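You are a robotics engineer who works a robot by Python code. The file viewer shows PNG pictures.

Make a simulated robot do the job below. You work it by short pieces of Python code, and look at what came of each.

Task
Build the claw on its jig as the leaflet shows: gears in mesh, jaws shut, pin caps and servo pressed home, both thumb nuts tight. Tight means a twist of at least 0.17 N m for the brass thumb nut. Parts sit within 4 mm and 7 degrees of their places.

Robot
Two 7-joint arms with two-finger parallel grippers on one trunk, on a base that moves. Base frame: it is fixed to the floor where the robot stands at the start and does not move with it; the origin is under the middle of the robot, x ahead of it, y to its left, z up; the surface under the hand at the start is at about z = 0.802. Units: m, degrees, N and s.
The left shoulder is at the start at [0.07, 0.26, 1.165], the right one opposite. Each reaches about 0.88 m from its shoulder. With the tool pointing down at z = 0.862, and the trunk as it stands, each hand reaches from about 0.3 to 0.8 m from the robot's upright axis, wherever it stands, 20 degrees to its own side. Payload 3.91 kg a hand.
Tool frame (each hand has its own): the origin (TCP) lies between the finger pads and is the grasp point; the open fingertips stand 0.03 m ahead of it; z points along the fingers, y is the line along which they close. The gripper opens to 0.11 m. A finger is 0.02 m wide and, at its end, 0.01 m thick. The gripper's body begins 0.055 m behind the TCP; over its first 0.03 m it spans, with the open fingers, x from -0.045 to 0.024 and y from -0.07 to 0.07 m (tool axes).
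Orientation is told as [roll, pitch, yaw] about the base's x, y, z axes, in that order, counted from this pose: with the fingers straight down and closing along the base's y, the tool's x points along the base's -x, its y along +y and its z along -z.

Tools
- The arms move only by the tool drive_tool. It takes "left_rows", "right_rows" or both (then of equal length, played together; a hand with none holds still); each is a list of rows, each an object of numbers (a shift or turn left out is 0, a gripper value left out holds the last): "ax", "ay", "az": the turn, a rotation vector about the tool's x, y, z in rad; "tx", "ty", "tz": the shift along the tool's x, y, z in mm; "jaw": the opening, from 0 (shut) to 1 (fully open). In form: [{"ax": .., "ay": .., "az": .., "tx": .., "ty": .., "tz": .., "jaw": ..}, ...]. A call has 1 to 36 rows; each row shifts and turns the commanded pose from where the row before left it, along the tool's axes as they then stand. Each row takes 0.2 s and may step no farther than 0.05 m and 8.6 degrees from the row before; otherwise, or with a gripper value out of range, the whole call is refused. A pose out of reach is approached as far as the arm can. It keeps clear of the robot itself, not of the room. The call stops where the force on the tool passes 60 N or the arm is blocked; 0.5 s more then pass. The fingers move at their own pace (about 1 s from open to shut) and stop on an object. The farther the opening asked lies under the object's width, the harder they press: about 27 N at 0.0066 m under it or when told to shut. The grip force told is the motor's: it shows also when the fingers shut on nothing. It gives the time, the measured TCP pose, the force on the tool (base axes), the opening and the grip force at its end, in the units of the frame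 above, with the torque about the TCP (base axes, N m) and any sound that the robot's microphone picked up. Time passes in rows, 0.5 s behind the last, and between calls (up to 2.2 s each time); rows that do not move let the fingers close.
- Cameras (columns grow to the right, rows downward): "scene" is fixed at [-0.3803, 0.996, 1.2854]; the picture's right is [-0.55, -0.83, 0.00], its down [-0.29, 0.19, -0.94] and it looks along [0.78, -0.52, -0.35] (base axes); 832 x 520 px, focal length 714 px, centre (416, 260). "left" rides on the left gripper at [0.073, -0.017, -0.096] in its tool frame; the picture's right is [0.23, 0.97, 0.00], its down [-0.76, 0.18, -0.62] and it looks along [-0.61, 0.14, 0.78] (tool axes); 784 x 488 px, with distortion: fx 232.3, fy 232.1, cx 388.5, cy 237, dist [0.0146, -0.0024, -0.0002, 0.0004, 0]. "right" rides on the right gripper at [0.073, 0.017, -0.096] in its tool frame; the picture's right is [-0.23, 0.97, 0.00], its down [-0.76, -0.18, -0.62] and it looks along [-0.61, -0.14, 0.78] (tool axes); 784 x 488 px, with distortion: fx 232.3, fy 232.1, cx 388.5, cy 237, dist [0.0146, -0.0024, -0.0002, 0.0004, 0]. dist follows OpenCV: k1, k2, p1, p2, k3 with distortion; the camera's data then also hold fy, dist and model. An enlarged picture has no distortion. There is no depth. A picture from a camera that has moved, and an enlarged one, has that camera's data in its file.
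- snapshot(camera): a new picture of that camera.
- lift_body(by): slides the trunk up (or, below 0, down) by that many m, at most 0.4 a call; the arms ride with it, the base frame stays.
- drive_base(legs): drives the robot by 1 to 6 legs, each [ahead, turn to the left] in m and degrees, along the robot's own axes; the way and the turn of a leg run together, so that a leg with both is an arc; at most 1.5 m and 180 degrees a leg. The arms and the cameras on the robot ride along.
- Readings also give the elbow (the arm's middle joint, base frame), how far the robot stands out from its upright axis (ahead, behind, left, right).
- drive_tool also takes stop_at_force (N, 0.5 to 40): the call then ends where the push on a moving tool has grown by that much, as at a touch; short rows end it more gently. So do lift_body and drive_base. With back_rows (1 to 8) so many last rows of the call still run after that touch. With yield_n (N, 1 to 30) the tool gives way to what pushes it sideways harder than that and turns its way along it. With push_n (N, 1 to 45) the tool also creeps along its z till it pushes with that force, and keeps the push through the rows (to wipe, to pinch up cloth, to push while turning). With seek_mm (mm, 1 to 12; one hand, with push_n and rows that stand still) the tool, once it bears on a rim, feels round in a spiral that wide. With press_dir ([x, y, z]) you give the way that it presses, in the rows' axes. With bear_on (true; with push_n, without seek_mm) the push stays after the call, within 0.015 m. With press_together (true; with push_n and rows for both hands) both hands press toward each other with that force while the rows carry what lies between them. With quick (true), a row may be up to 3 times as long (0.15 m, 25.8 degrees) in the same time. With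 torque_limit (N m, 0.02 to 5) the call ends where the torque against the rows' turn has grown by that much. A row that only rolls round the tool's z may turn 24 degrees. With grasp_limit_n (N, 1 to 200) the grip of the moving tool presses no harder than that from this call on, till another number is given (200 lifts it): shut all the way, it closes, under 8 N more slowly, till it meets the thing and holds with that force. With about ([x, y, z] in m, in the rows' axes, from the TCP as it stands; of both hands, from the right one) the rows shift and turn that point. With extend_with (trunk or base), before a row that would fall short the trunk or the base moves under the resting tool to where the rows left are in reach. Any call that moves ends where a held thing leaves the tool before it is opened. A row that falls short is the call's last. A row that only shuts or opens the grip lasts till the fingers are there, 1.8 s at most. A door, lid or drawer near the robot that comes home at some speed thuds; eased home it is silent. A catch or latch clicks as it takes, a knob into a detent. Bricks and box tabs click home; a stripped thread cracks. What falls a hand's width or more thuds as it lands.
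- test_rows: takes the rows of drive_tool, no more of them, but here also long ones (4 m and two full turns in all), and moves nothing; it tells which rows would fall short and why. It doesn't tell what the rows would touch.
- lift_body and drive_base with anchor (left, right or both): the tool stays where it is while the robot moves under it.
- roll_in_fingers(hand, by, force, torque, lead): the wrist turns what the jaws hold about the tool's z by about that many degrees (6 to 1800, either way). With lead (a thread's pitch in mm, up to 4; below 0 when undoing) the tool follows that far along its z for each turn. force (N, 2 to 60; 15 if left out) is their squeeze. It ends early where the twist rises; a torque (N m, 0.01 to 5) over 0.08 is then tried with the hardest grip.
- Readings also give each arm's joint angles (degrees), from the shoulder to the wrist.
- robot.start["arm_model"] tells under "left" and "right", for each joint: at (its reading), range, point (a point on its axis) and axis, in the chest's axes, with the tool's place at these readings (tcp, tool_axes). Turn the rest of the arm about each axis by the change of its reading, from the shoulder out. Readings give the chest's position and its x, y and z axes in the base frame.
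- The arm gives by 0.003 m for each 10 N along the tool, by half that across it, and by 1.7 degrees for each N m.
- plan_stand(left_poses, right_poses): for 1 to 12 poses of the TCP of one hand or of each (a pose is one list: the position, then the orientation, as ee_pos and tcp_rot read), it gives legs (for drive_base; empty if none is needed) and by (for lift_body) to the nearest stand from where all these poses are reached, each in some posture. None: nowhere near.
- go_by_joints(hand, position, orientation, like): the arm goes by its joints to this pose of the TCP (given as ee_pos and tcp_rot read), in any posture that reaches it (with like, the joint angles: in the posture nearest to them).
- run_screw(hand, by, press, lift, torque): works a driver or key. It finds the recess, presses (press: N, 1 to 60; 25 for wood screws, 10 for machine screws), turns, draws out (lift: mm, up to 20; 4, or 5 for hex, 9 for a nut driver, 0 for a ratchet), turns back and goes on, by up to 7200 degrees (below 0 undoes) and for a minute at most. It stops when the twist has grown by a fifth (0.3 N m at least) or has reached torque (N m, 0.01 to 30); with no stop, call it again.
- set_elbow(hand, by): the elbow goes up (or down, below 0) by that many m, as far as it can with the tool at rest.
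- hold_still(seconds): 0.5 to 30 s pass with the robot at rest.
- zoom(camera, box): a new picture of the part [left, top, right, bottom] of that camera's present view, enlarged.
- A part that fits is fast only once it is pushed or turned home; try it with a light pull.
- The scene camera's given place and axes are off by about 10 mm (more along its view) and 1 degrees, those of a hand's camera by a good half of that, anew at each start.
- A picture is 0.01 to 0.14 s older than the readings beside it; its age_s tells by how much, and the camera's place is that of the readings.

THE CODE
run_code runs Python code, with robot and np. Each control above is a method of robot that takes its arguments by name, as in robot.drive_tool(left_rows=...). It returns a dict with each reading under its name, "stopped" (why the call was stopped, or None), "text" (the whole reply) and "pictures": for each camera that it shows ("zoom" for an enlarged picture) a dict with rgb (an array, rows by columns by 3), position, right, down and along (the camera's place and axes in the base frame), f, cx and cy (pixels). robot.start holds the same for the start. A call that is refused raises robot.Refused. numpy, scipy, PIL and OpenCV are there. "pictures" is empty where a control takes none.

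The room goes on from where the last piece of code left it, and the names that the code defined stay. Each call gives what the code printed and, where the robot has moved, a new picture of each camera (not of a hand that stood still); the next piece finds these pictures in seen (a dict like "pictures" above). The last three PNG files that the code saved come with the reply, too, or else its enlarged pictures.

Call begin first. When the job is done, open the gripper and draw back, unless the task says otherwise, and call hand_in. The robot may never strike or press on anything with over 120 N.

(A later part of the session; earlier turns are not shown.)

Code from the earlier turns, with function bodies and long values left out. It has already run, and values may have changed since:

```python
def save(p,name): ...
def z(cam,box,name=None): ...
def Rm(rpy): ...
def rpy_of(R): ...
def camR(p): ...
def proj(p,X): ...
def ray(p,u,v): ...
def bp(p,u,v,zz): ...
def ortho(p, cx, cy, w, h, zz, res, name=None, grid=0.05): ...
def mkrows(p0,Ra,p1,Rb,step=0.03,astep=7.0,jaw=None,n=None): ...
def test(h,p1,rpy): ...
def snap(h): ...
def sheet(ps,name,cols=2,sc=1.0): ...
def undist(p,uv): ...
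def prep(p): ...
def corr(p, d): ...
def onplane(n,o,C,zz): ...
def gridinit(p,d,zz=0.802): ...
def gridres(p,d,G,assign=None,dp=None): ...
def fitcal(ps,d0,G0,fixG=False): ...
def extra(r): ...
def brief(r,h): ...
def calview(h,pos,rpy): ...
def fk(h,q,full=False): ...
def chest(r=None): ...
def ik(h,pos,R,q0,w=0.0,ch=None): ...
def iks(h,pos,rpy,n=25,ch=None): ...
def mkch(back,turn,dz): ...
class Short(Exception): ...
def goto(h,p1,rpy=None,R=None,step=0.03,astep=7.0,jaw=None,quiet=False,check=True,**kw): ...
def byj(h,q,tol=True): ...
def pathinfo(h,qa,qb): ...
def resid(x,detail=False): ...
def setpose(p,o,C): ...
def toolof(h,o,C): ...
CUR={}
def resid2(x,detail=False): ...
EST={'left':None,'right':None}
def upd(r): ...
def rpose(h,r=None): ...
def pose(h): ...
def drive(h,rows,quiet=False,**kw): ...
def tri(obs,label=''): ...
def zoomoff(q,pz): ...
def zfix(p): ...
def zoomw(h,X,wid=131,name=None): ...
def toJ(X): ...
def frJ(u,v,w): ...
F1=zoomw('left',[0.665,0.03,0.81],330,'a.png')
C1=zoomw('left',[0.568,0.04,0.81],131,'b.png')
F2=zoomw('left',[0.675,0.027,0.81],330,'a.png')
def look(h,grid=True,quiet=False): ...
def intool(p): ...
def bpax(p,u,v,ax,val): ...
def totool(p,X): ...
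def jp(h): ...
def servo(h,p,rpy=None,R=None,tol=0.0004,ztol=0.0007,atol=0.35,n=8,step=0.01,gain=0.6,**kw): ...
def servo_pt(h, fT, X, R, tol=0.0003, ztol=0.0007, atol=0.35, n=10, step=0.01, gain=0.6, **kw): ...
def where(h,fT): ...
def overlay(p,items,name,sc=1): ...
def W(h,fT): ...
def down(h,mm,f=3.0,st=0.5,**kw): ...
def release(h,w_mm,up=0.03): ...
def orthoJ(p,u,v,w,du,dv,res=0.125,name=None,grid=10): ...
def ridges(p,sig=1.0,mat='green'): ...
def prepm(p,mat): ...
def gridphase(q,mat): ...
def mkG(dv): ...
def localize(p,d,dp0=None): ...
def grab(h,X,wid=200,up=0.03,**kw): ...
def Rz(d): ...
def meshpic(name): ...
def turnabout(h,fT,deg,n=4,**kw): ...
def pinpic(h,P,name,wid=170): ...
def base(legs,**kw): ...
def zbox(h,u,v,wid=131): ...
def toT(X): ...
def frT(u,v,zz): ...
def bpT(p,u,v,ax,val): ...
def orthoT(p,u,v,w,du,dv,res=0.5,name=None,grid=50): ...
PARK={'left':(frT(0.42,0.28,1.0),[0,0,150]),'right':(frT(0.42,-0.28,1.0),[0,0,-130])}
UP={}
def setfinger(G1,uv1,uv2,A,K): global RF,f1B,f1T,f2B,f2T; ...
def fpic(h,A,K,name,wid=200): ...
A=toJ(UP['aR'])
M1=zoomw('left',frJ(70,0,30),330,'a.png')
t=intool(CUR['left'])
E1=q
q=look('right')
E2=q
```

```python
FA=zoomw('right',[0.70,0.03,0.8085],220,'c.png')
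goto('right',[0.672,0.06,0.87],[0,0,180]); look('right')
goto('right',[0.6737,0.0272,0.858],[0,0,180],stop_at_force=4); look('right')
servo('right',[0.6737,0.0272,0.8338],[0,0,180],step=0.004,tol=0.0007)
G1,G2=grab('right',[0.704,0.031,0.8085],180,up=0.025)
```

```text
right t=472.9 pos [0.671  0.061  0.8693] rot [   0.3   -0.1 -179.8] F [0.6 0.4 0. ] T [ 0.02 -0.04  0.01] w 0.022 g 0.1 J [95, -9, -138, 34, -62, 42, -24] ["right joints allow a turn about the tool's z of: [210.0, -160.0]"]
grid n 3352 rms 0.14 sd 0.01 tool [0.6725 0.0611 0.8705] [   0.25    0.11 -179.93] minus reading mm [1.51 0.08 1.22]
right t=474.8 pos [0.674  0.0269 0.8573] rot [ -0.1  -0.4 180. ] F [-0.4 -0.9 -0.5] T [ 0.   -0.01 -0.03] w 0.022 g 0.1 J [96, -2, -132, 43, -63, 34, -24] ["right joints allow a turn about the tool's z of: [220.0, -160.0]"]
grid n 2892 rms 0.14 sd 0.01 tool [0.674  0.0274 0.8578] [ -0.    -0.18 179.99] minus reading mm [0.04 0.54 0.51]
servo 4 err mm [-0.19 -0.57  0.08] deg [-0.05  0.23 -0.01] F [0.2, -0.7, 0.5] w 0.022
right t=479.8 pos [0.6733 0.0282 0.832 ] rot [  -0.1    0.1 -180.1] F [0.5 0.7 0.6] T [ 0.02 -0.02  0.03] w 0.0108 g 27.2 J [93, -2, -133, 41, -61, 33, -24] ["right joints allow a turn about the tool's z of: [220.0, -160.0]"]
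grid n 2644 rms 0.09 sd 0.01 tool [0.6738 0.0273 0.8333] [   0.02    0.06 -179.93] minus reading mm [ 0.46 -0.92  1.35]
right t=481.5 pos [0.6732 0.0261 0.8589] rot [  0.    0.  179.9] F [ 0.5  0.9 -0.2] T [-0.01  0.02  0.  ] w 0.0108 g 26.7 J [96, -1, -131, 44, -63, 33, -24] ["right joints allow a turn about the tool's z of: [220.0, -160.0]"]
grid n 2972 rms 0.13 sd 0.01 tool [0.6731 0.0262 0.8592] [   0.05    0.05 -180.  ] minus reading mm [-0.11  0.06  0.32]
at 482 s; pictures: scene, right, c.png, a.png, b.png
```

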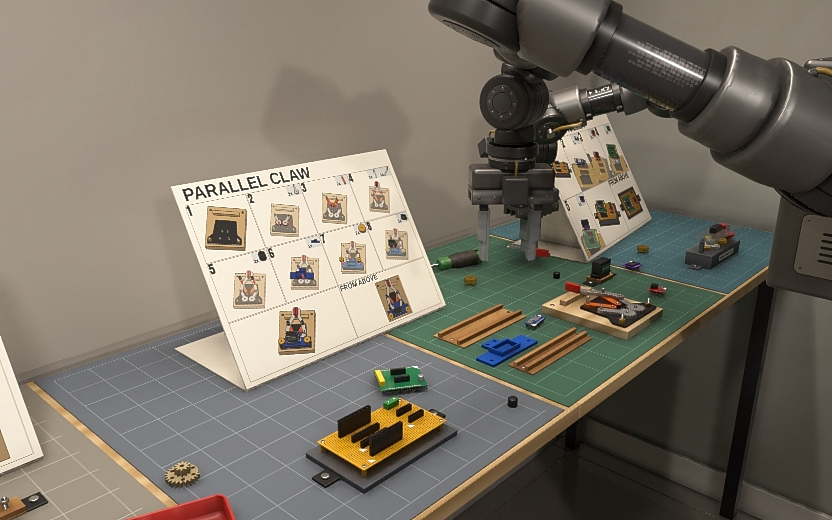

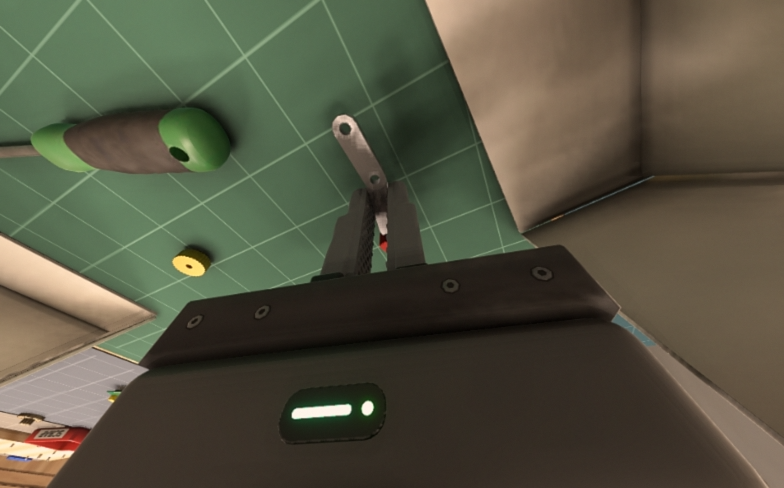

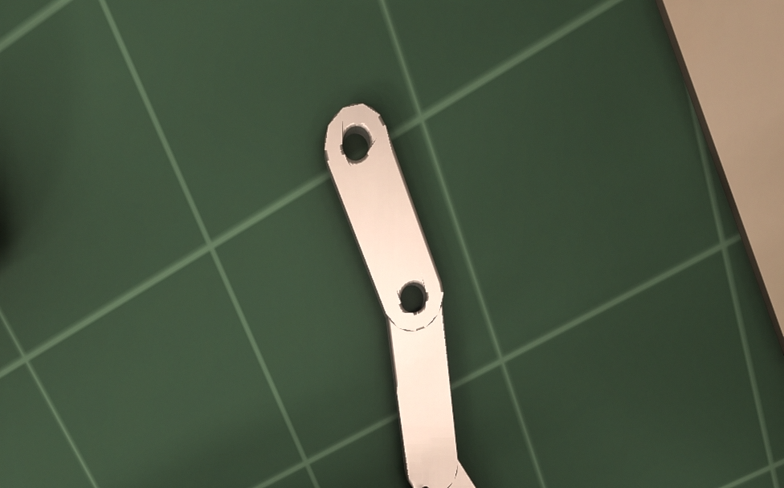

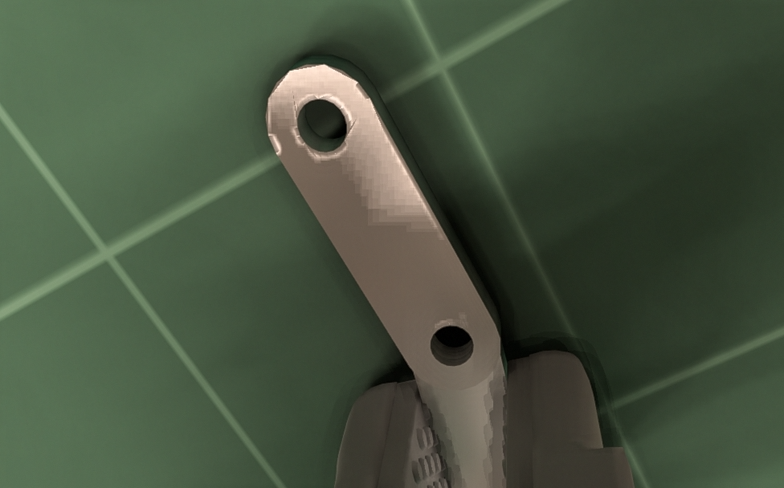

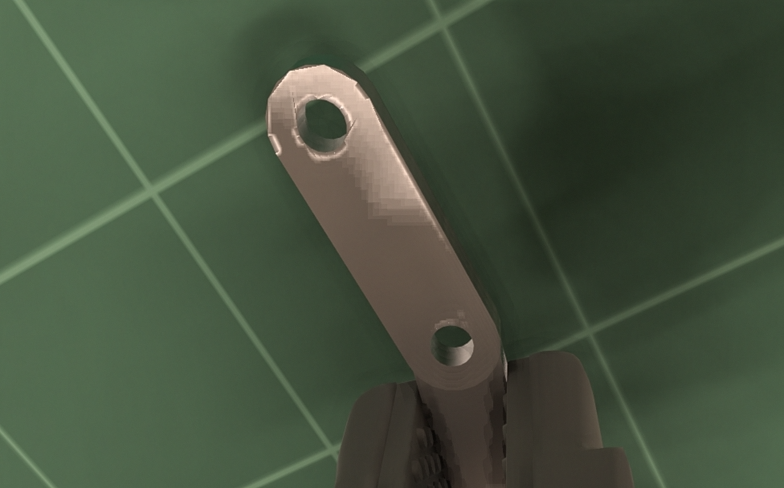

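```python
UP['kL']=frJ(68.0,26.3,39.87); UP['aL']=frJ(38.6,32.68,33.7)
setfinger(G1,(322,125.5),(452,346),UP['aL'],UP['kL'])
goto('right',[0.665,0.07,0.865],step=0.01); goto('right',[0.58,0.09,0.92],[0,0,-170]); goto('right',[0.48,0.10,0.93],[0,0,-80]); RF2=Rz(2.0)@RF
goto('right',frJ(82,20,100),R=RF2); look('right')
servo_pt('right',f2B,frJ(68.1,26.4,50),RF2,tol=0.0008)
servo_pt('right',f2B,frJ(68.1,26.4,41.3),RF2,step=0.002)
print(where('right',f1B),where('right',f2B)); fpic('right',UP['aL'],UP['kL'],'a.png'); z('scene',[540,255,680,342],'c.png');
```

```text
0.030706848283306956 -164.91967235207065
[  0.0217   0.058  -12.9851] [45.0774 -7.7574 24.89  ] [15.4185  0.196  24.8629]
right t=483.1 pos [0.6659 0.0702 0.8643] rot [  0.1   0.  179.9] F [ 0.1 -0.4 -0.1] T [ 0.   -0.01  0.  ] w 0.0108 g 26.5 J [95, -9, -136, 34, -63, 40, -24] ["right joints allow a turn about the tool's z of: [210.0, -160.0]"]
right t=484.4 pos [0.5776 0.0881 0.9209] rot [  -0.2    0.1 -170.1] F [ 0.2  0.1 -0.2] T [ 0.03  0.03 -0.04] w 0.0108 g 26.9 J [104, 1, -117, 70, -70, 22, -16] ["right joints allow a turn about the tool's z of: [190.0, -170.0]"]
right t=487.5 pos [0.4829 0.1007 0.9292] rot [ -0.1   0.1 -80. ] F [ 0.1  0.4 -0.2] T [-0.01 -0.04  0.02] w 0.0108 g 26.8 J [113, -1, -122, 94, -57, 21, -81] ["right joints allow a turn about the tool's z of: [260.0, -100.0]"]
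right t=490.0 pos [0.4158 0.1301 0.9016] rot [ -0.3  -0.3 -11. ] F [ 0.4  0.1 -0.3] T [ 0.   -0.03  0.  ] w 0.0108 g 26.2 J [115, -9, -125, 100, -48, 18, -136] ["right joints allow a turn about the tool's z of: [310.0, -40.0]"]
grid n 3058 rms 0.13 sd 0.02 tool [0.4158 0.1309 0.9022] [ -0.35  -0.15 -11.  ] minus reading mm [0.04 0.78 0.63]
servo_pt 3 err mm(J) [0.2  0.33 0.37] deg [ 0.25  0.09 -0.2 ] F [-0.2, 0.1, -0.5]
servo_pt 6 err mm(J) [-0.26  0.1  -0.36] deg [-0.03 -0.16 -0.22] F [0.1, 0.0, -0.2]
[37.64 32.08 40.85] [67.84 26.5  40.94]
at 496 s; pictures: scene, right, a.png, c.png
```

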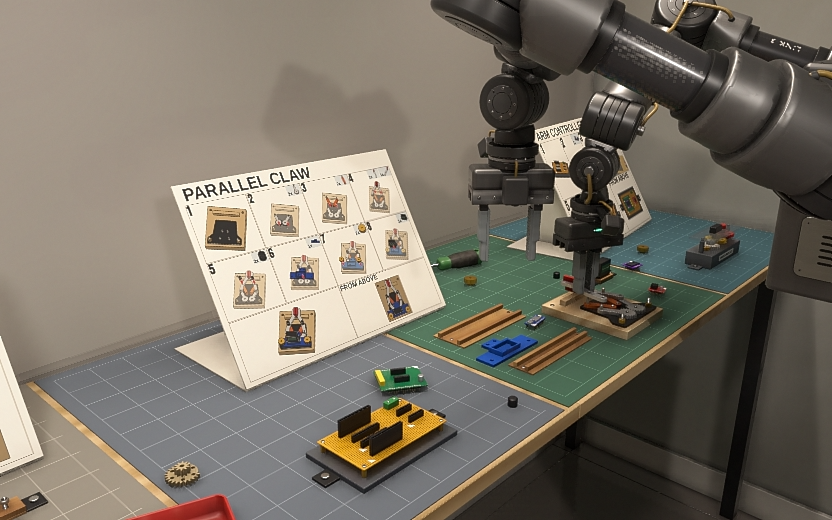

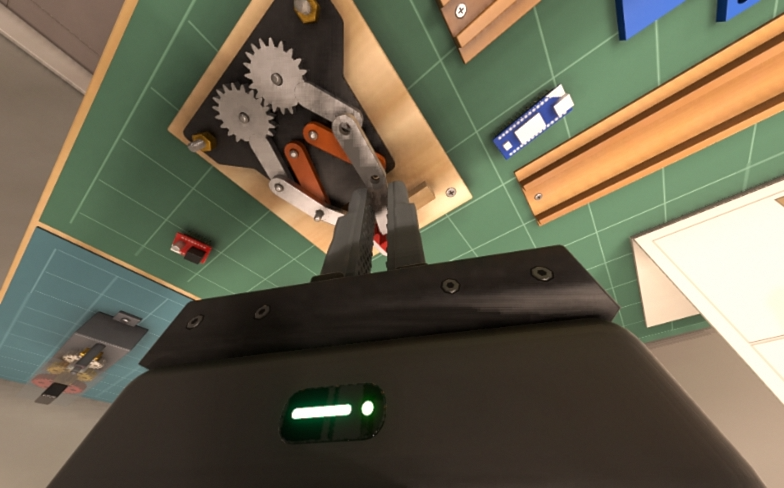

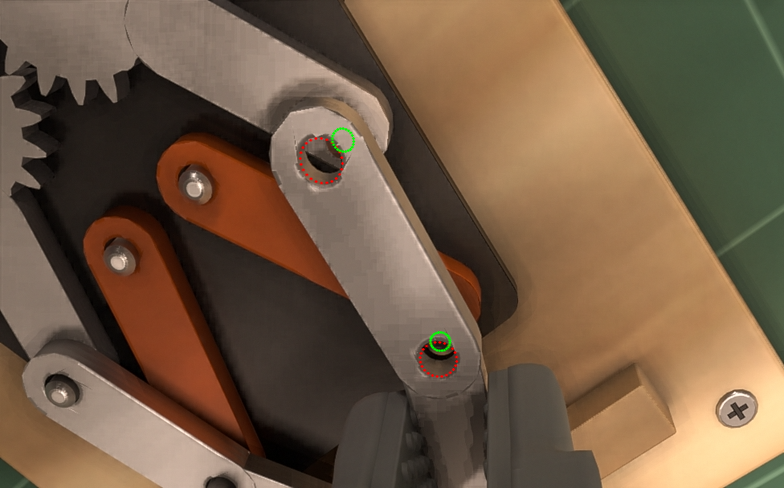

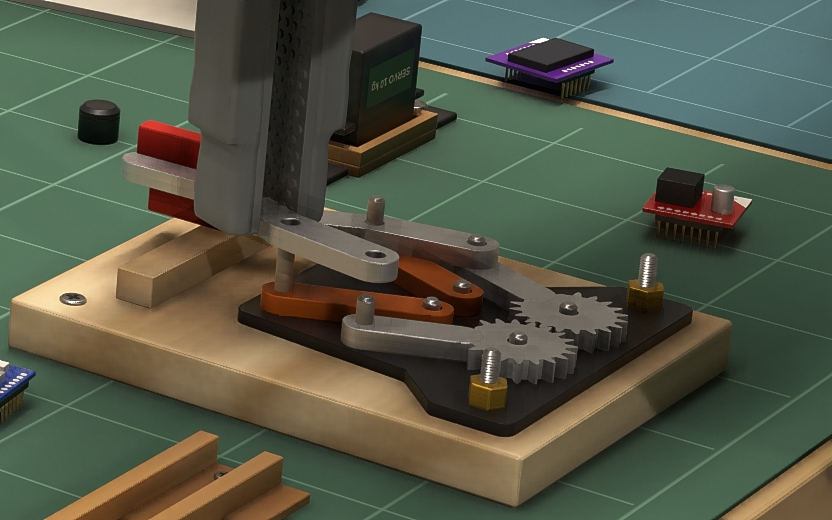

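```python
down('right',3.0,f=2.5); print(where('right',f1B),where('right',f2B))
down('right',2.8,f=2.5); print(where('right',f1B),where('right',f2B))
servo_pt('right',f1B,frJ(38.25,32.72,34.8),Rz(0.4)@RF,tol=0.0004,n=6,step=0.002)
print(where('right',f1B),where('right',f2B)); fpic('right',UP['aL'],UP['kL'],'a.png',170);
```

```text
right t=497.9 pos [0.4186 0.1298 0.8717] rot [  0.   -0.3 -11.2] F [ 0.  -0.3 -1.1] T [ 0.03 -0.01  0.02] w 0.0108 g 26.8 J [110, -8, -124, 99, -51, 14, -138] ["right joints allow a turn about the tool's z of: [320.0, -40.0]"]
[38.37 32.38 38.48] [68.57 26.81 38.6 ]
right t=499.8 pos [0.4182 0.1295 0.8669] rot [  0.   -0.3 -11.2] F [ 0.1 -0.2 -0.7] T [-0.02  0.01  0.  ] w 0.0108 g 26.4 J [109, -8, -124, 99, -51, 14, -138] ["right joints allow a turn about the tool's z of: [320.0, -40.0]"]
[38.7  31.87 34.72] [68.89 26.29 34.84]
servo_pt 2 err mm(J) [-0.03 -0.17 -0.51] deg [-0.06 -0.13 -0.13] F [0.4, 0.2, 0.2]
[38.22 32.55 34.29] [68.26 26.18 34.36]
at 501 s; pictures: scene, right, a.png
```

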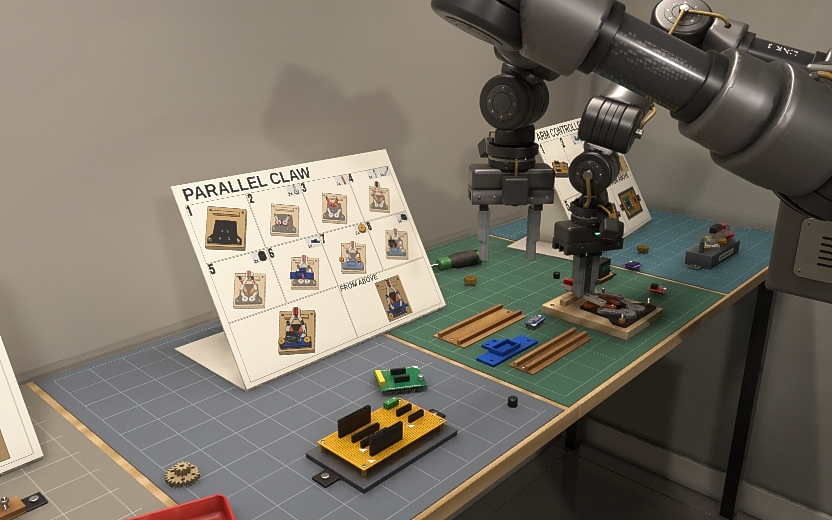

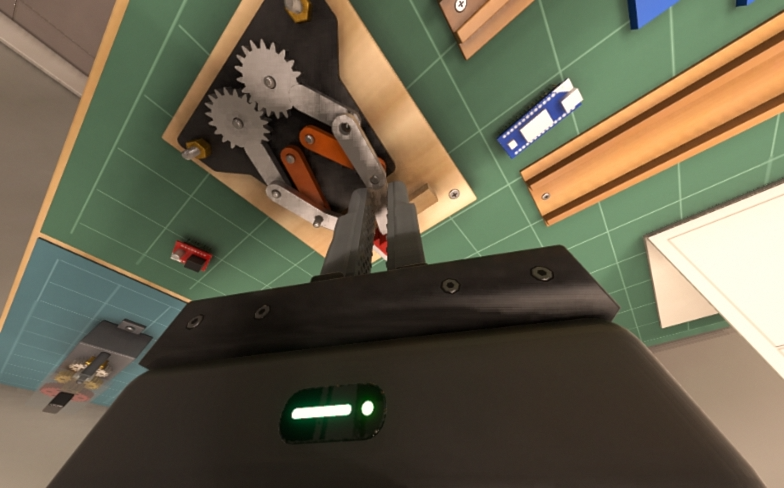

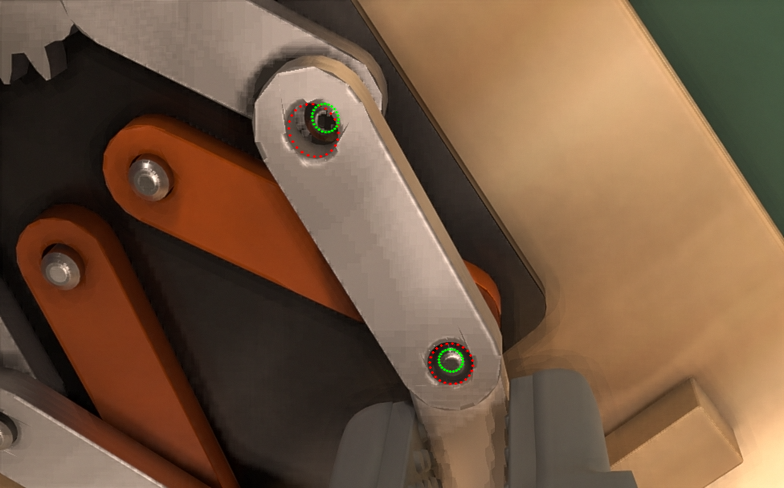

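```python
down('right',3.0,f=2.5); print(where('right',f1B),where('right',f2B))
down('right',7,f=3); print(where('right',f1B),where('right',f2B)); fpic('right',UP['aL'],UP['kL'],'a.png',170); z('scene',[540,255,680,342],'c.png');
```

```text
right t=502.3 pos [0.4186 0.1297 0.8649] rot [ -0.1  -0.3 -12.8] F [ 0.7 -1.   0.1] T [ 0.01  0.   -0.03] w 0.0108 g 27.4 J [109, -8, -124, 98, -51, 13, -137] ["right joints allow a turn about the tool's z of: [320.0, -40.0]"]
[38.33 33.29 32.  ] [68.37 26.94 32.1 ]
right t=505.7 pos [0.4188 0.1305 0.8593] rot [ -0.1  -0.2 -12.8] F [0.7 0.1 0.9] T [ 0.01  0.03 -0.02] w 0.0108 g 26.9 J [108, -8, -125, 98, -51, 13, -137] ["right joints allow a turn about the tool's z of: [320.0, -40.0]", "stopped in row 15 (right hand): the force on the tool changed by as much as was asked; the commanded pose now lies on the row's line, as far along as the tool got"]
[38.49 33.17 25.96] [68.53 26.82 26.02]
at 506 s; pictures: scene, right, a.png, c.png
```

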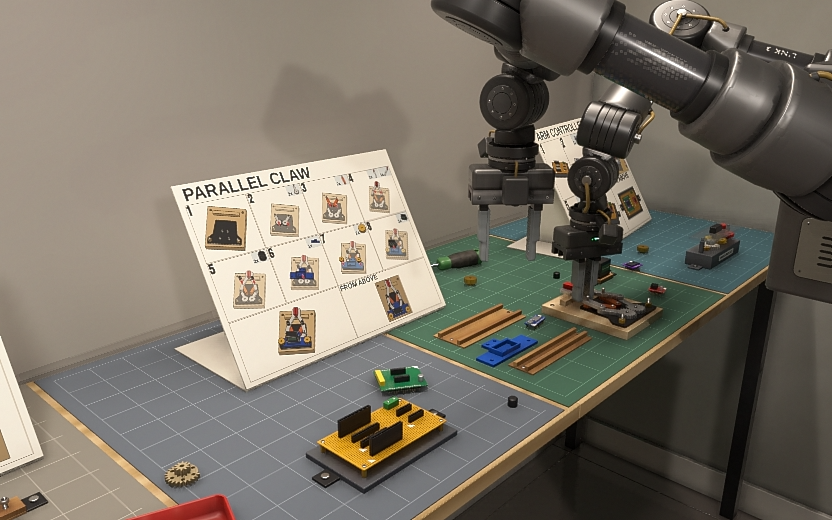

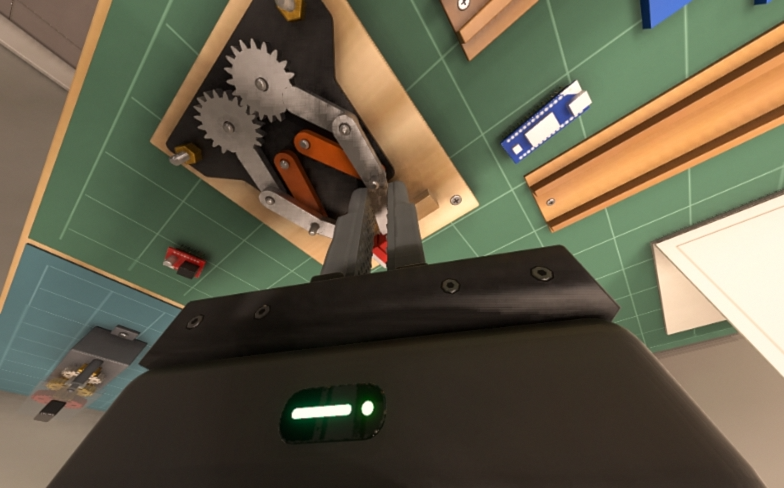

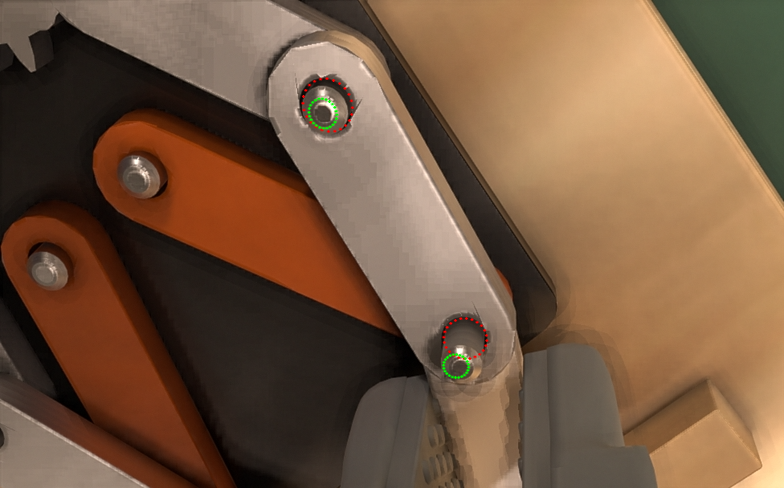

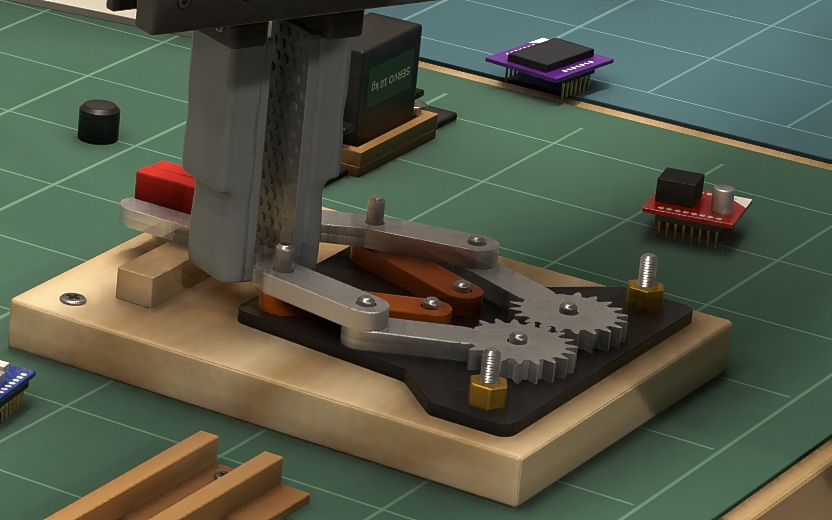

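```python
release('right',18,0.04)
goto('right',frJ(150,-20,100),[0,8,14],jaw=0.4); look('right'); M1=zoomw('right',frJ(85,0,35),380,'a.png'); orthoJ(M1,85,0,42,110,90,0.125,'b.png');
```

```text
right t=509.1 pos [0.4182 0.1298 0.8981] rot [ -0.2  -0.2 -12.8] F [ 0.  -0.5 -0.6] T [ 0.    0.   -0.02] w 0.0181 g 0.0 J [113, -7, -122, 100, -52, 17, -136] ["right joints allow a turn about the tool's z of: [310.0, -40.0]"]
right t=510.5 pos [0.4926 0.1081 0.9025] rot [ 0.   8.4 14.2] F [ 1.3  0.8 -0.9] T [ 0.   -0.03 -0.02] w 0.044 g 0.1 J [116, -8, -139, 85, -37, 37, -173] ["right joints allow a turn about the tool's z of: [360.0, 0.0]"]
grid n 3701 rms 0.11 sd 0.01 tool [0.4938 0.1082 0.9022] [-0.07  8.41 14.18] minus reading mm [ 1.23  0.12 -0.3 ]
at 511 s; pictures: scene, right, a.png, b.png
```

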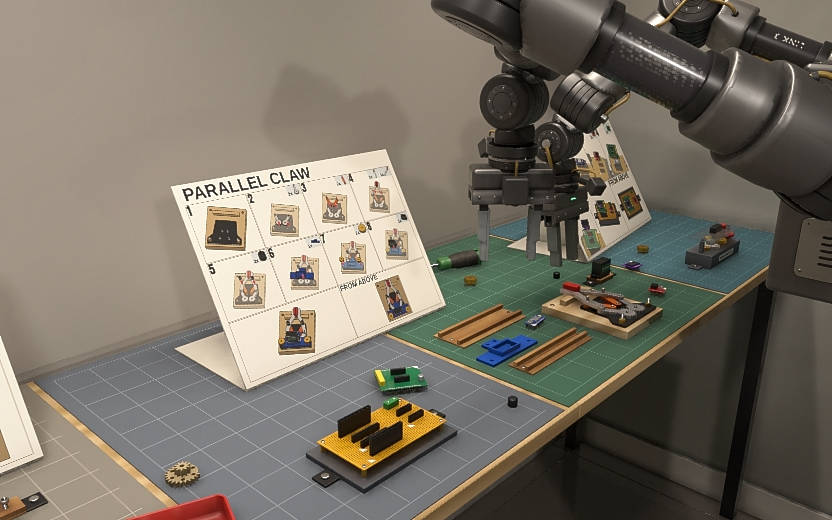

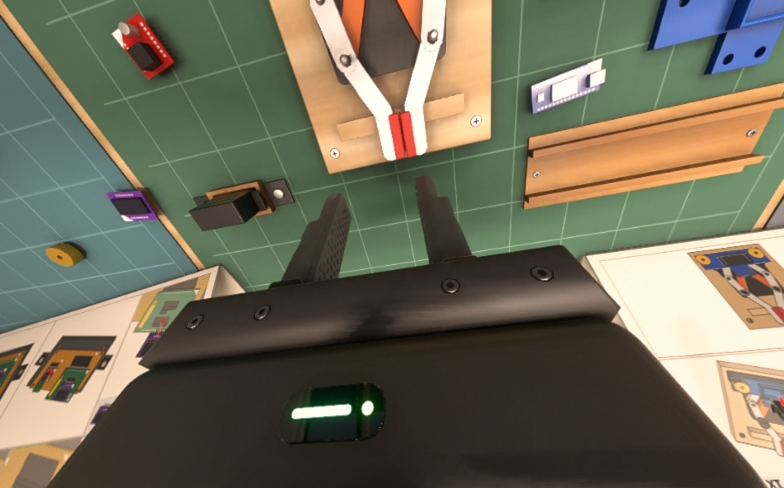

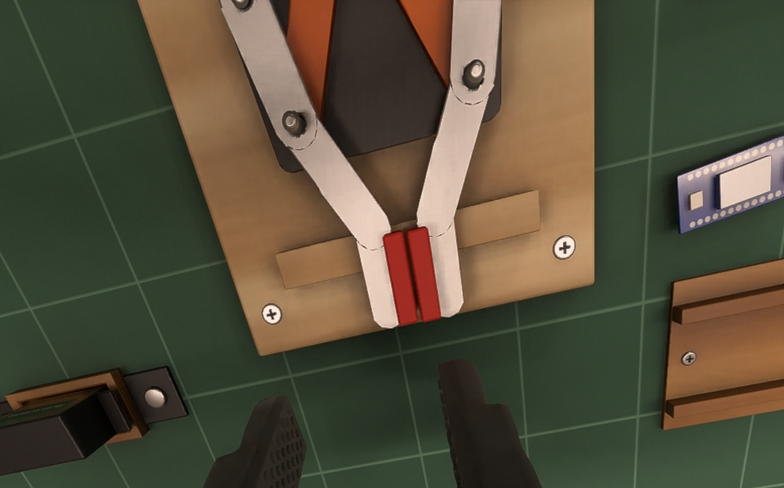

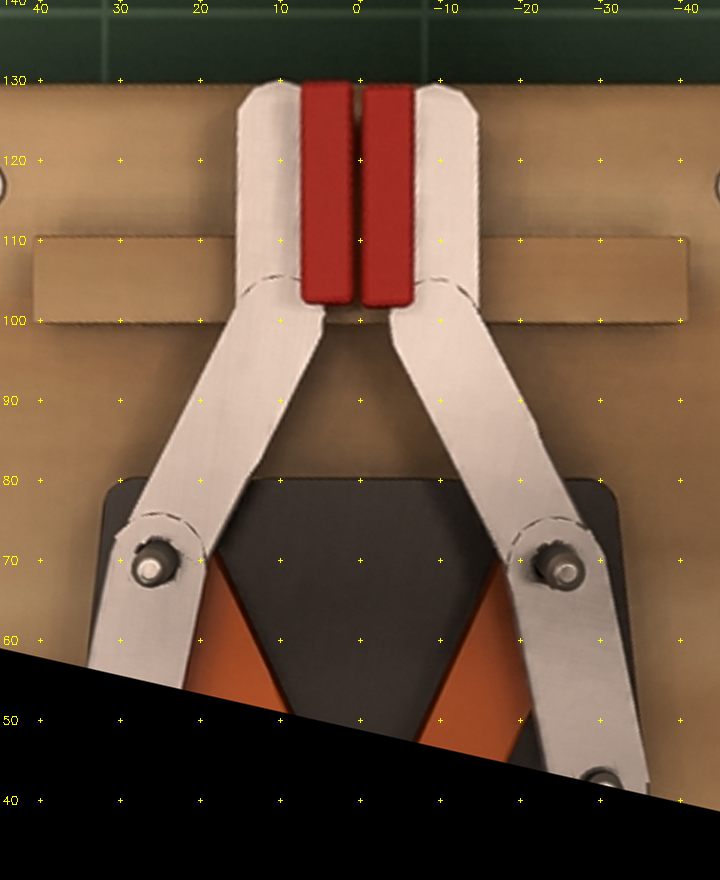

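```python
goto('right',frJ(130,-10,100),[0,0,-70],jaw=0.22); goto('right',frJ(116,0,90),[0,0,-165.73]); look('right')
servo('right',frJ(116,0.1,78),[0,0,-165.73],tol=0.0005)
servo('right',frJ(116,0.1,65),[0,0,-165.73],tol=0.0004,step=0.003)
drive('right',[dict(jaw=0.0)]+[{}]*2,grasp_limit_n=4); look('right'); zoomw('right',frJ(112,0,40),150,'a.png')
drive('right',[dict(jaw=0.22)],grasp_limit_n=200); look('right',quiet=True)
goto('right',frJ(116,0,100),step=0.005); goto('right',frJ(50,20,105),[0,0,-165.73],jaw=0.4); look('right'); M2=zoomw('right',frJ(85,0,35),330,'c.png'); orthoJ(M2,85,0,42,110,90,0.125,'b.png');
```

```text
right t=513.5 pos [0.4721 0.1124 0.9013] rot [  0.5  -0.1 -70.2] F [ 0.1 -0.7 -0.2] T [-0.02 -0.01  0.01] w 0.0238 g 0.1 J [110, -2, -122, 94, -56, 18, -89] ["right joints allow a turn about the tool's z of: [270.0, -90.0]"]
right t=516.9 pos [0.4564 0.1187 0.8936] rot [  -0.1   -0.1 -165.6] F [-0.5 -0.8 -0.3] T [-0.01 -0.04  0.  ] w 0.0238 g 0.0 J [102, -1, -109, 92, -70, 11, 3] ["right joints allow a turn about the tool's z of: [170.0, -190.0]"]
grid n 3243 rms 0.11 sd 0.01 tool [0.457  0.1189 0.8936] [  -0.07   -0.01 -165.59] minus reading mm [ 0.58  0.21 -0.04]
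servo 3 err mm [-0.15 -0.24  0.56] deg [0.06 0.06 0.09] F [0.3, -0.2, -0.3] w 0.0238
servo 3 err mm [-0.12  0.02 -0.1 ] deg [ 0.07  0.06 -0.27] F [-0.5, -0.4, -0.4] w 0.0238
right t=527.0 pos [0.4559 0.1186 0.8676] rot [  -0.1   -0.1 -166.3] F [ 0.3  0.  -0.1] T [0.   0.   0.01] w 0.0132 g 2.7 J [99, -1, -110, 91, -69, 9, 3] ["right joints allow a turn about the tool's z of: [170.0, -190.0]"]
grid n 2968 rms 0.10 sd 0.01 tool [0.4566 0.1186 0.8679] [  -0.06   -0.07 -166.13] minus reading mm [ 0.69 -0.01  0.31]
right t=529.3 pos [0.4561 0.1187 0.8675] rot [  -0.1   -0.1 -166.3] F [0.  0.  0.4] T [-0.02  0.   -0.03] w 0.0243 g 0.1 J [99, -1, -111, 91, -69, 9, 3] ["right joints allow a turn about the tool's z of: [170.0, -190.0]"]
right t=531.2 pos [0.4558 0.12   0.9034] rot [  -0.1   -0.1 -166.3] F [0.2 0.2 0.2] T [0.   0.02 0.01] w 0.0243 g 0.0 J [102, 0, -108, 93, -71, 12, 4] ["right joints allow a turn about the tool's z of: [170.0, -190.0]"]
right t=532.3 pos [0.385  0.1218 0.9073] rot [   0.     0.  -165.6] F [-0.1  0.3  0.4] T [ 0.01 -0.03  0.  ] w 0.0444 g 0.0 J [105, -3, -107, 105, -69, 10, 19] ["right joints allow a turn about the tool's z of: [150.0, -200.0]"]
grid n 2590 rms 0.12 sd 0.02 tool [0.3857 0.1214 0.9082] [  -0.02    0.06 -165.64] minus reading mm [ 0.66 -0.4   0.88]
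at 532 s; pictures: scene, right, a.png, c.png, b.png
```

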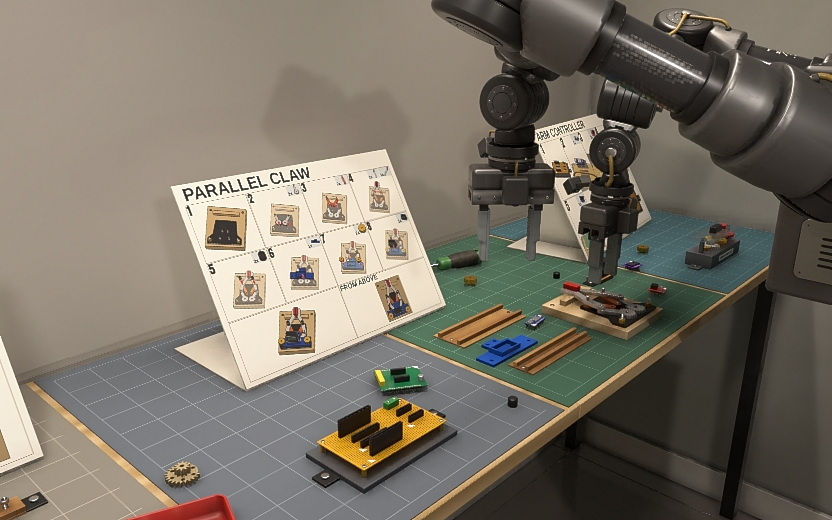

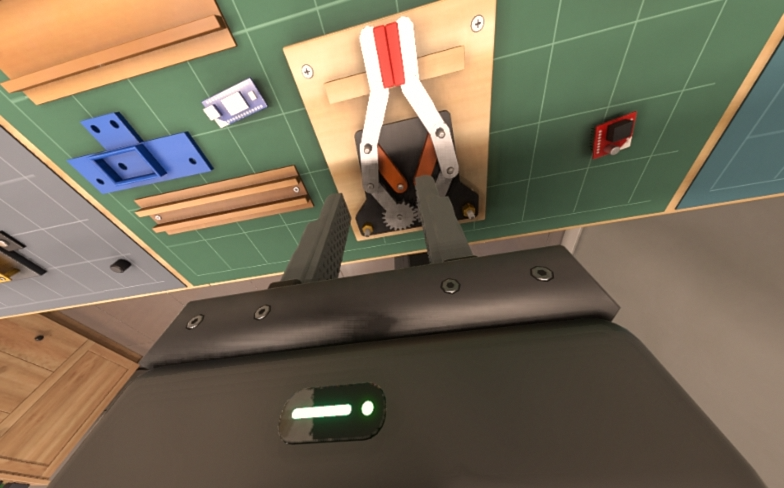

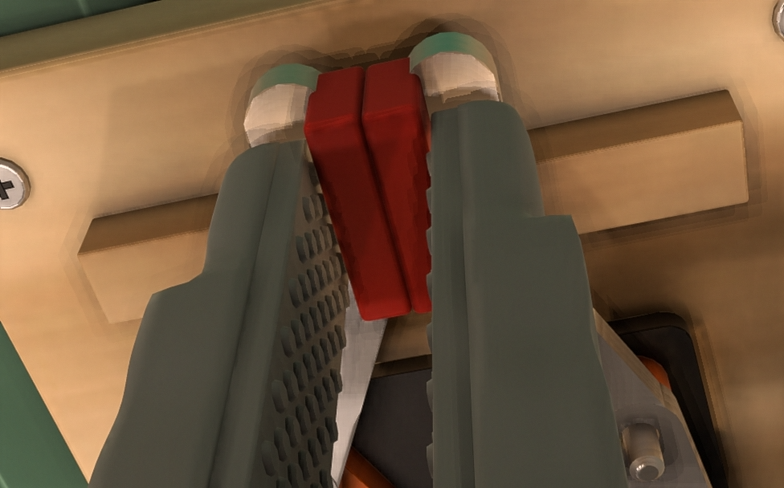

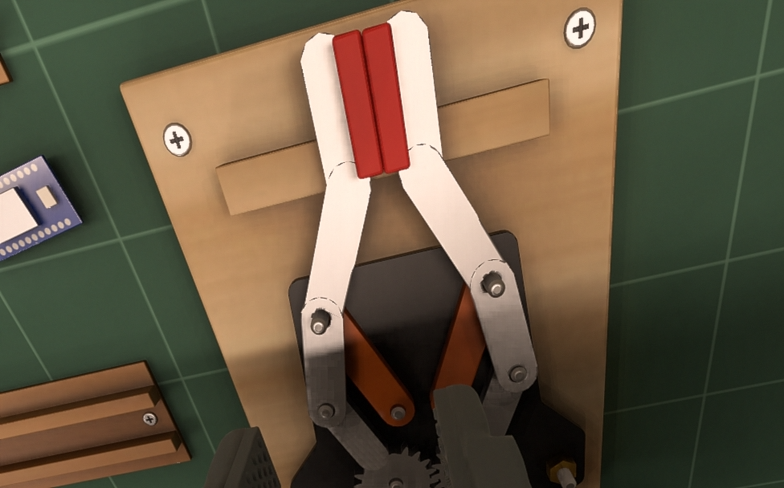

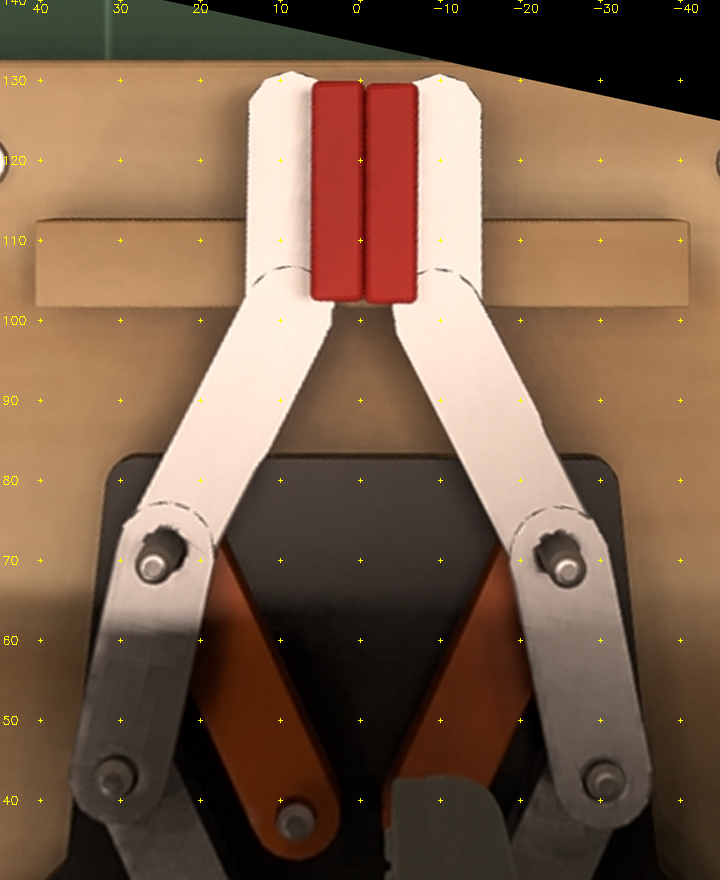

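```python
print('kL',toJ(bp(M2,318,325,0.8025+0.03987)),'kR',toJ(bp(M2,496,287,0.8025+0.03987)))
goto('right',[0.50,0.08,0.92],[0,0,-150],jaw=0.22); goto('right',[0.545,0.04,0.875],[0,0,-150]); look('right'); C2=zoomw('right',[0.568,0.04,0.81],131,'a.png')
```

```text
kL [69.0835 26.1169 39.87  ] kR [ 68.6129 -26.2086  39.87  ]
right t=533.7 pos [0.4999 0.0809 0.9183] rot [   0.4   -0.2 -149.5] F [0.1 0.3 0. ] T [ 0.03 -0.01 -0.02] w 0.0243 g 0.0 J [108, 4, -115, 92, -66, 17, -18] ["right joints allow a turn about the tool's z of: [190.0, -170.0]"]
right t=535.0 pos [0.5457 0.0382 0.8744] rot [  -0.1    0.1 -150.3] F [-0.3 -0.5  0. ] T [ 0.   -0.02 -0.01] w 0.0243 g 0.1 J [104, 9, -120, 88, -63, 14, -26] ["right joints allow a turn about the tool's z of: [200.0, -160.0]"]
grid n 3953 rms 0.11 sd 0.01 tool [0.5454 0.0381 0.8754] [  -0.07    0.09 -150.18] minus reading mm [-0.29 -0.05  0.95]
at 535 s; pictures: scene, right, a.png
```

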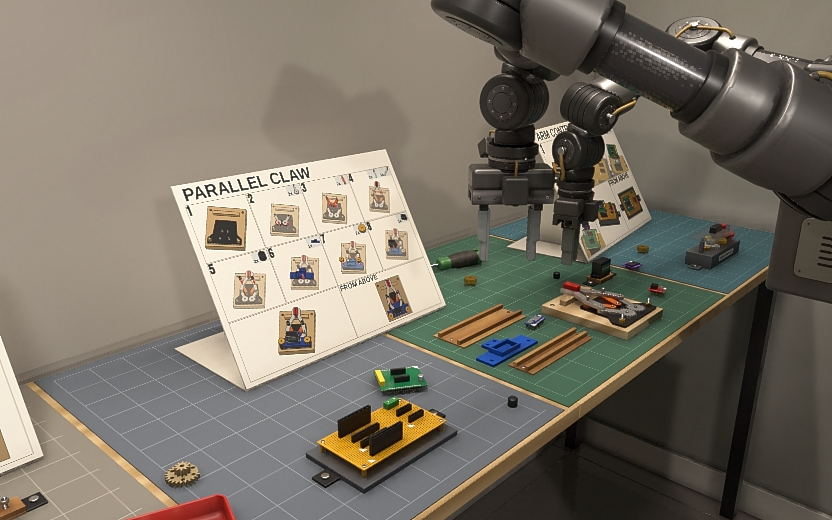

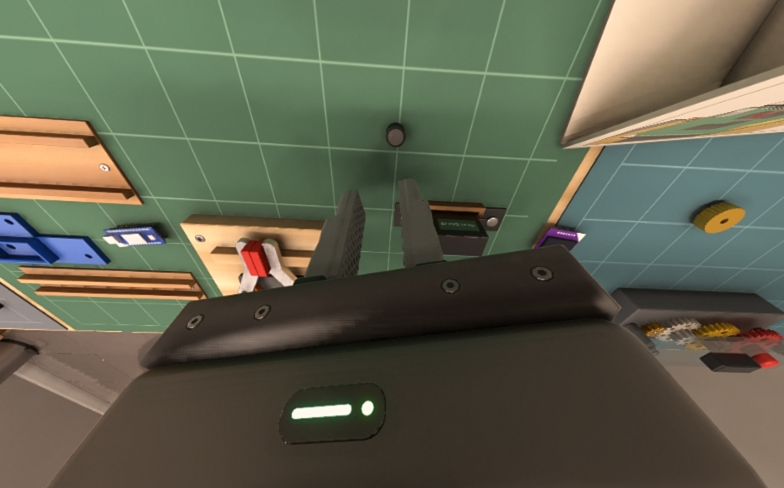

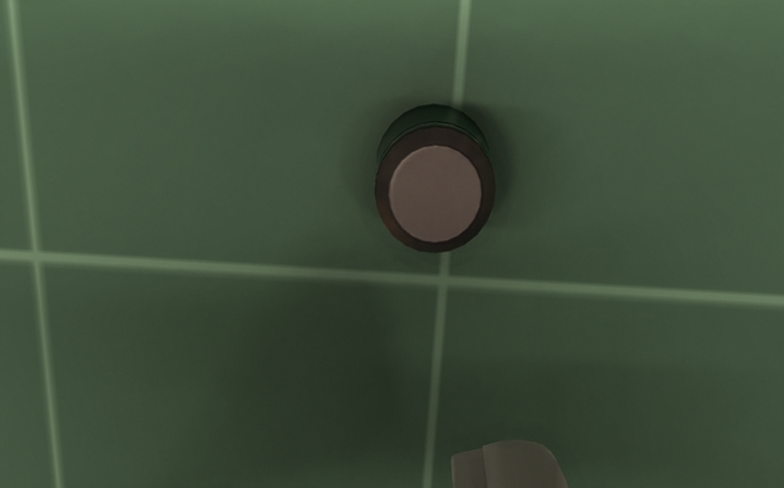

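```python
ct=tri([(C1,427,207),(C2,435,193.5)]); print(toJ(ct)); ch=ct[2]
print('dia',np.linalg.norm(bp(C2,375,189,ch-0.0015)-bp(C2,496,189,ch-0.0015)),'top dia',np.linalg.norm(bp(C2,389,194,ch)-bp(C2,481,193,ch)))
servo('right',[ct[0],ct[1],0.855],[0,0,-150],tol=0.001)
servo('right',[ct[0],ct[1],0.8355],[0,0,-150],step=0.004,tol=0.0006)
G1,G2=grab('right',ct,131)
```

```text
[0.5758 0.0378 0.8144] err px [0.1 0.1]
[ 212.051  -108.0864   11.9214]
dia 0.013531552704226808 top dia 0.010212471710528151
servo 1 err mm [ 0.67  0.19 -0.37] deg [ 0.09  0.05 -0.17] F [-0.1, -0.1, -0.5] w 0.0243
servo 3 err mm [ 0.55  0.09 -0.48] deg [ 0.09 -0.04 -0.16] F [-0.4, -0.3, -0.4] w 0.0243
right t=539.2 pos [0.5766 0.0383 0.8337] rot [  -0.2   -0.1 -149.7] F [-0.2  0.2  0. ] T [ 0.01 -0.05  0.02] w 0.0124 g 27.2 J [99, 7, -123, 77, -60, 15, -33] ["right joints allow a turn about the tool's z of: [210.0, -150.0]"]
grid n 3902 rms 0.10 sd 0.01 tool [0.5765 0.0381 0.8348] [  -0.06    0.07 -149.66] minus reading mm [-0.14 -0.21  1.12]
right t=541.0 pos [0.5763 0.0389 0.8628] rot [  -0.2    0.  -149.7] F [-0.3  0.  -0.3] T [ 0.01 -0.01 -0.03] w 0.0124 g 26.6 J [102, 8, -122, 79, -62, 17, -33] ["right joints allow a turn about the tool's z of: [210.0, -150.0]"]
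grid n 4178 rms 0.10 sd 0.01 tool [0.5759 0.0379 0.8653] [  -0.09    0.08 -149.66] minus reading mm [-0.39 -1.    2.49]
at 541 s; pictures: scene, right, a.png, b.png
```

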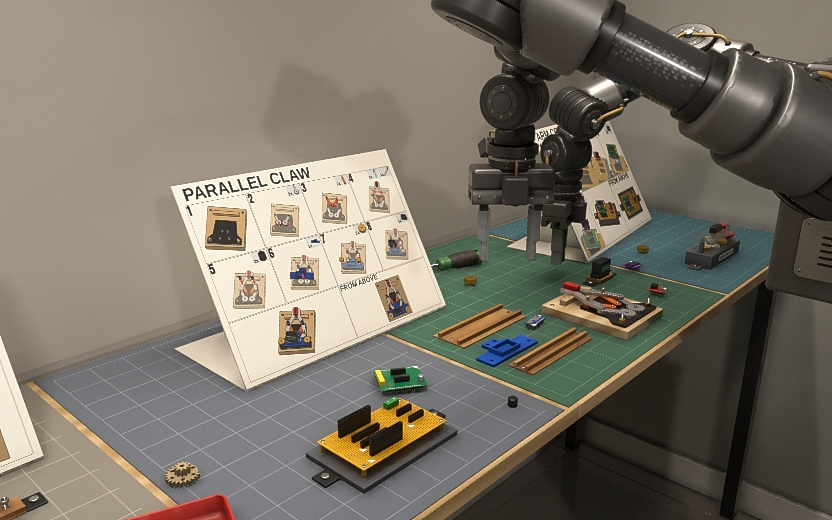

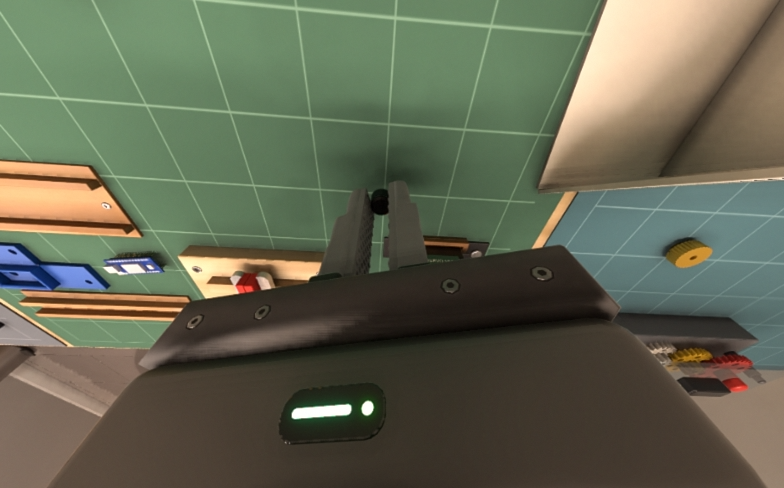

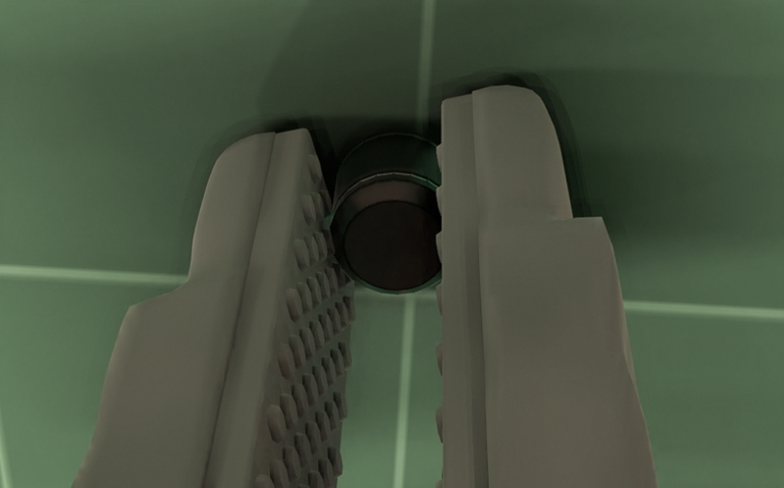

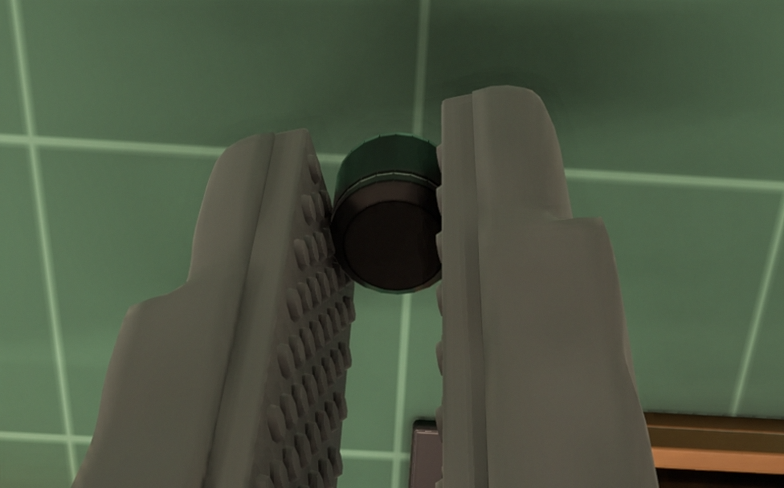

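```python
cw=bp(G1,391,244,0.8144); print(cw,ct); cT=totool(G1,cw); cB=totool(G1,cw-[0,0,0.0119]); print(cB*1e3)
RC=Rz(-15)@G1['tool'][1]
goto('right',[0.56,0.045,0.905],R=RC); goto('right',frJ(45,-26,95),R=RC); look('right'); M3=zoomw('right',frJ(68,0,38),200,'a.png')
```

```text
[0.5759 0.0381 0.8144] [0.5758 0.0378 0.8144]
[-0.5408 -0.2626 32.3183]
right t=542.0 pos [0.5604 0.0447 0.9047] rot [   0.     0.1 -165.1] F [-0.4  0.3 -0.4] T [ 0.01  0.01 -0.04] w 0.0124 g 27.1 J [105, 8, -118, 83, -66, 17, -15] ["right joints allow a turn about the tool's z of: [190.0, -170.0]"]
right t=543.7 pos [0.3944 0.0754 0.8956] rot [   0.    -0.2 -164.5] F [ 0.  -0.4  0.6] T [0.   0.02 0.02] w 0.0124 g 27.4 J [104, 3, -109, 112, -68, 7, 17] ["right joints allow a turn about the tool's z of: [150.0, -190.0]"]
grid n 3000 rms 0.13 sd 0.01 tool [0.3949 0.076  0.8953] [   0.04   -0.18 -164.48] minus reading mm [ 0.49  0.56 -0.25]
at 544 s; pictures: scene, right, a.png
```

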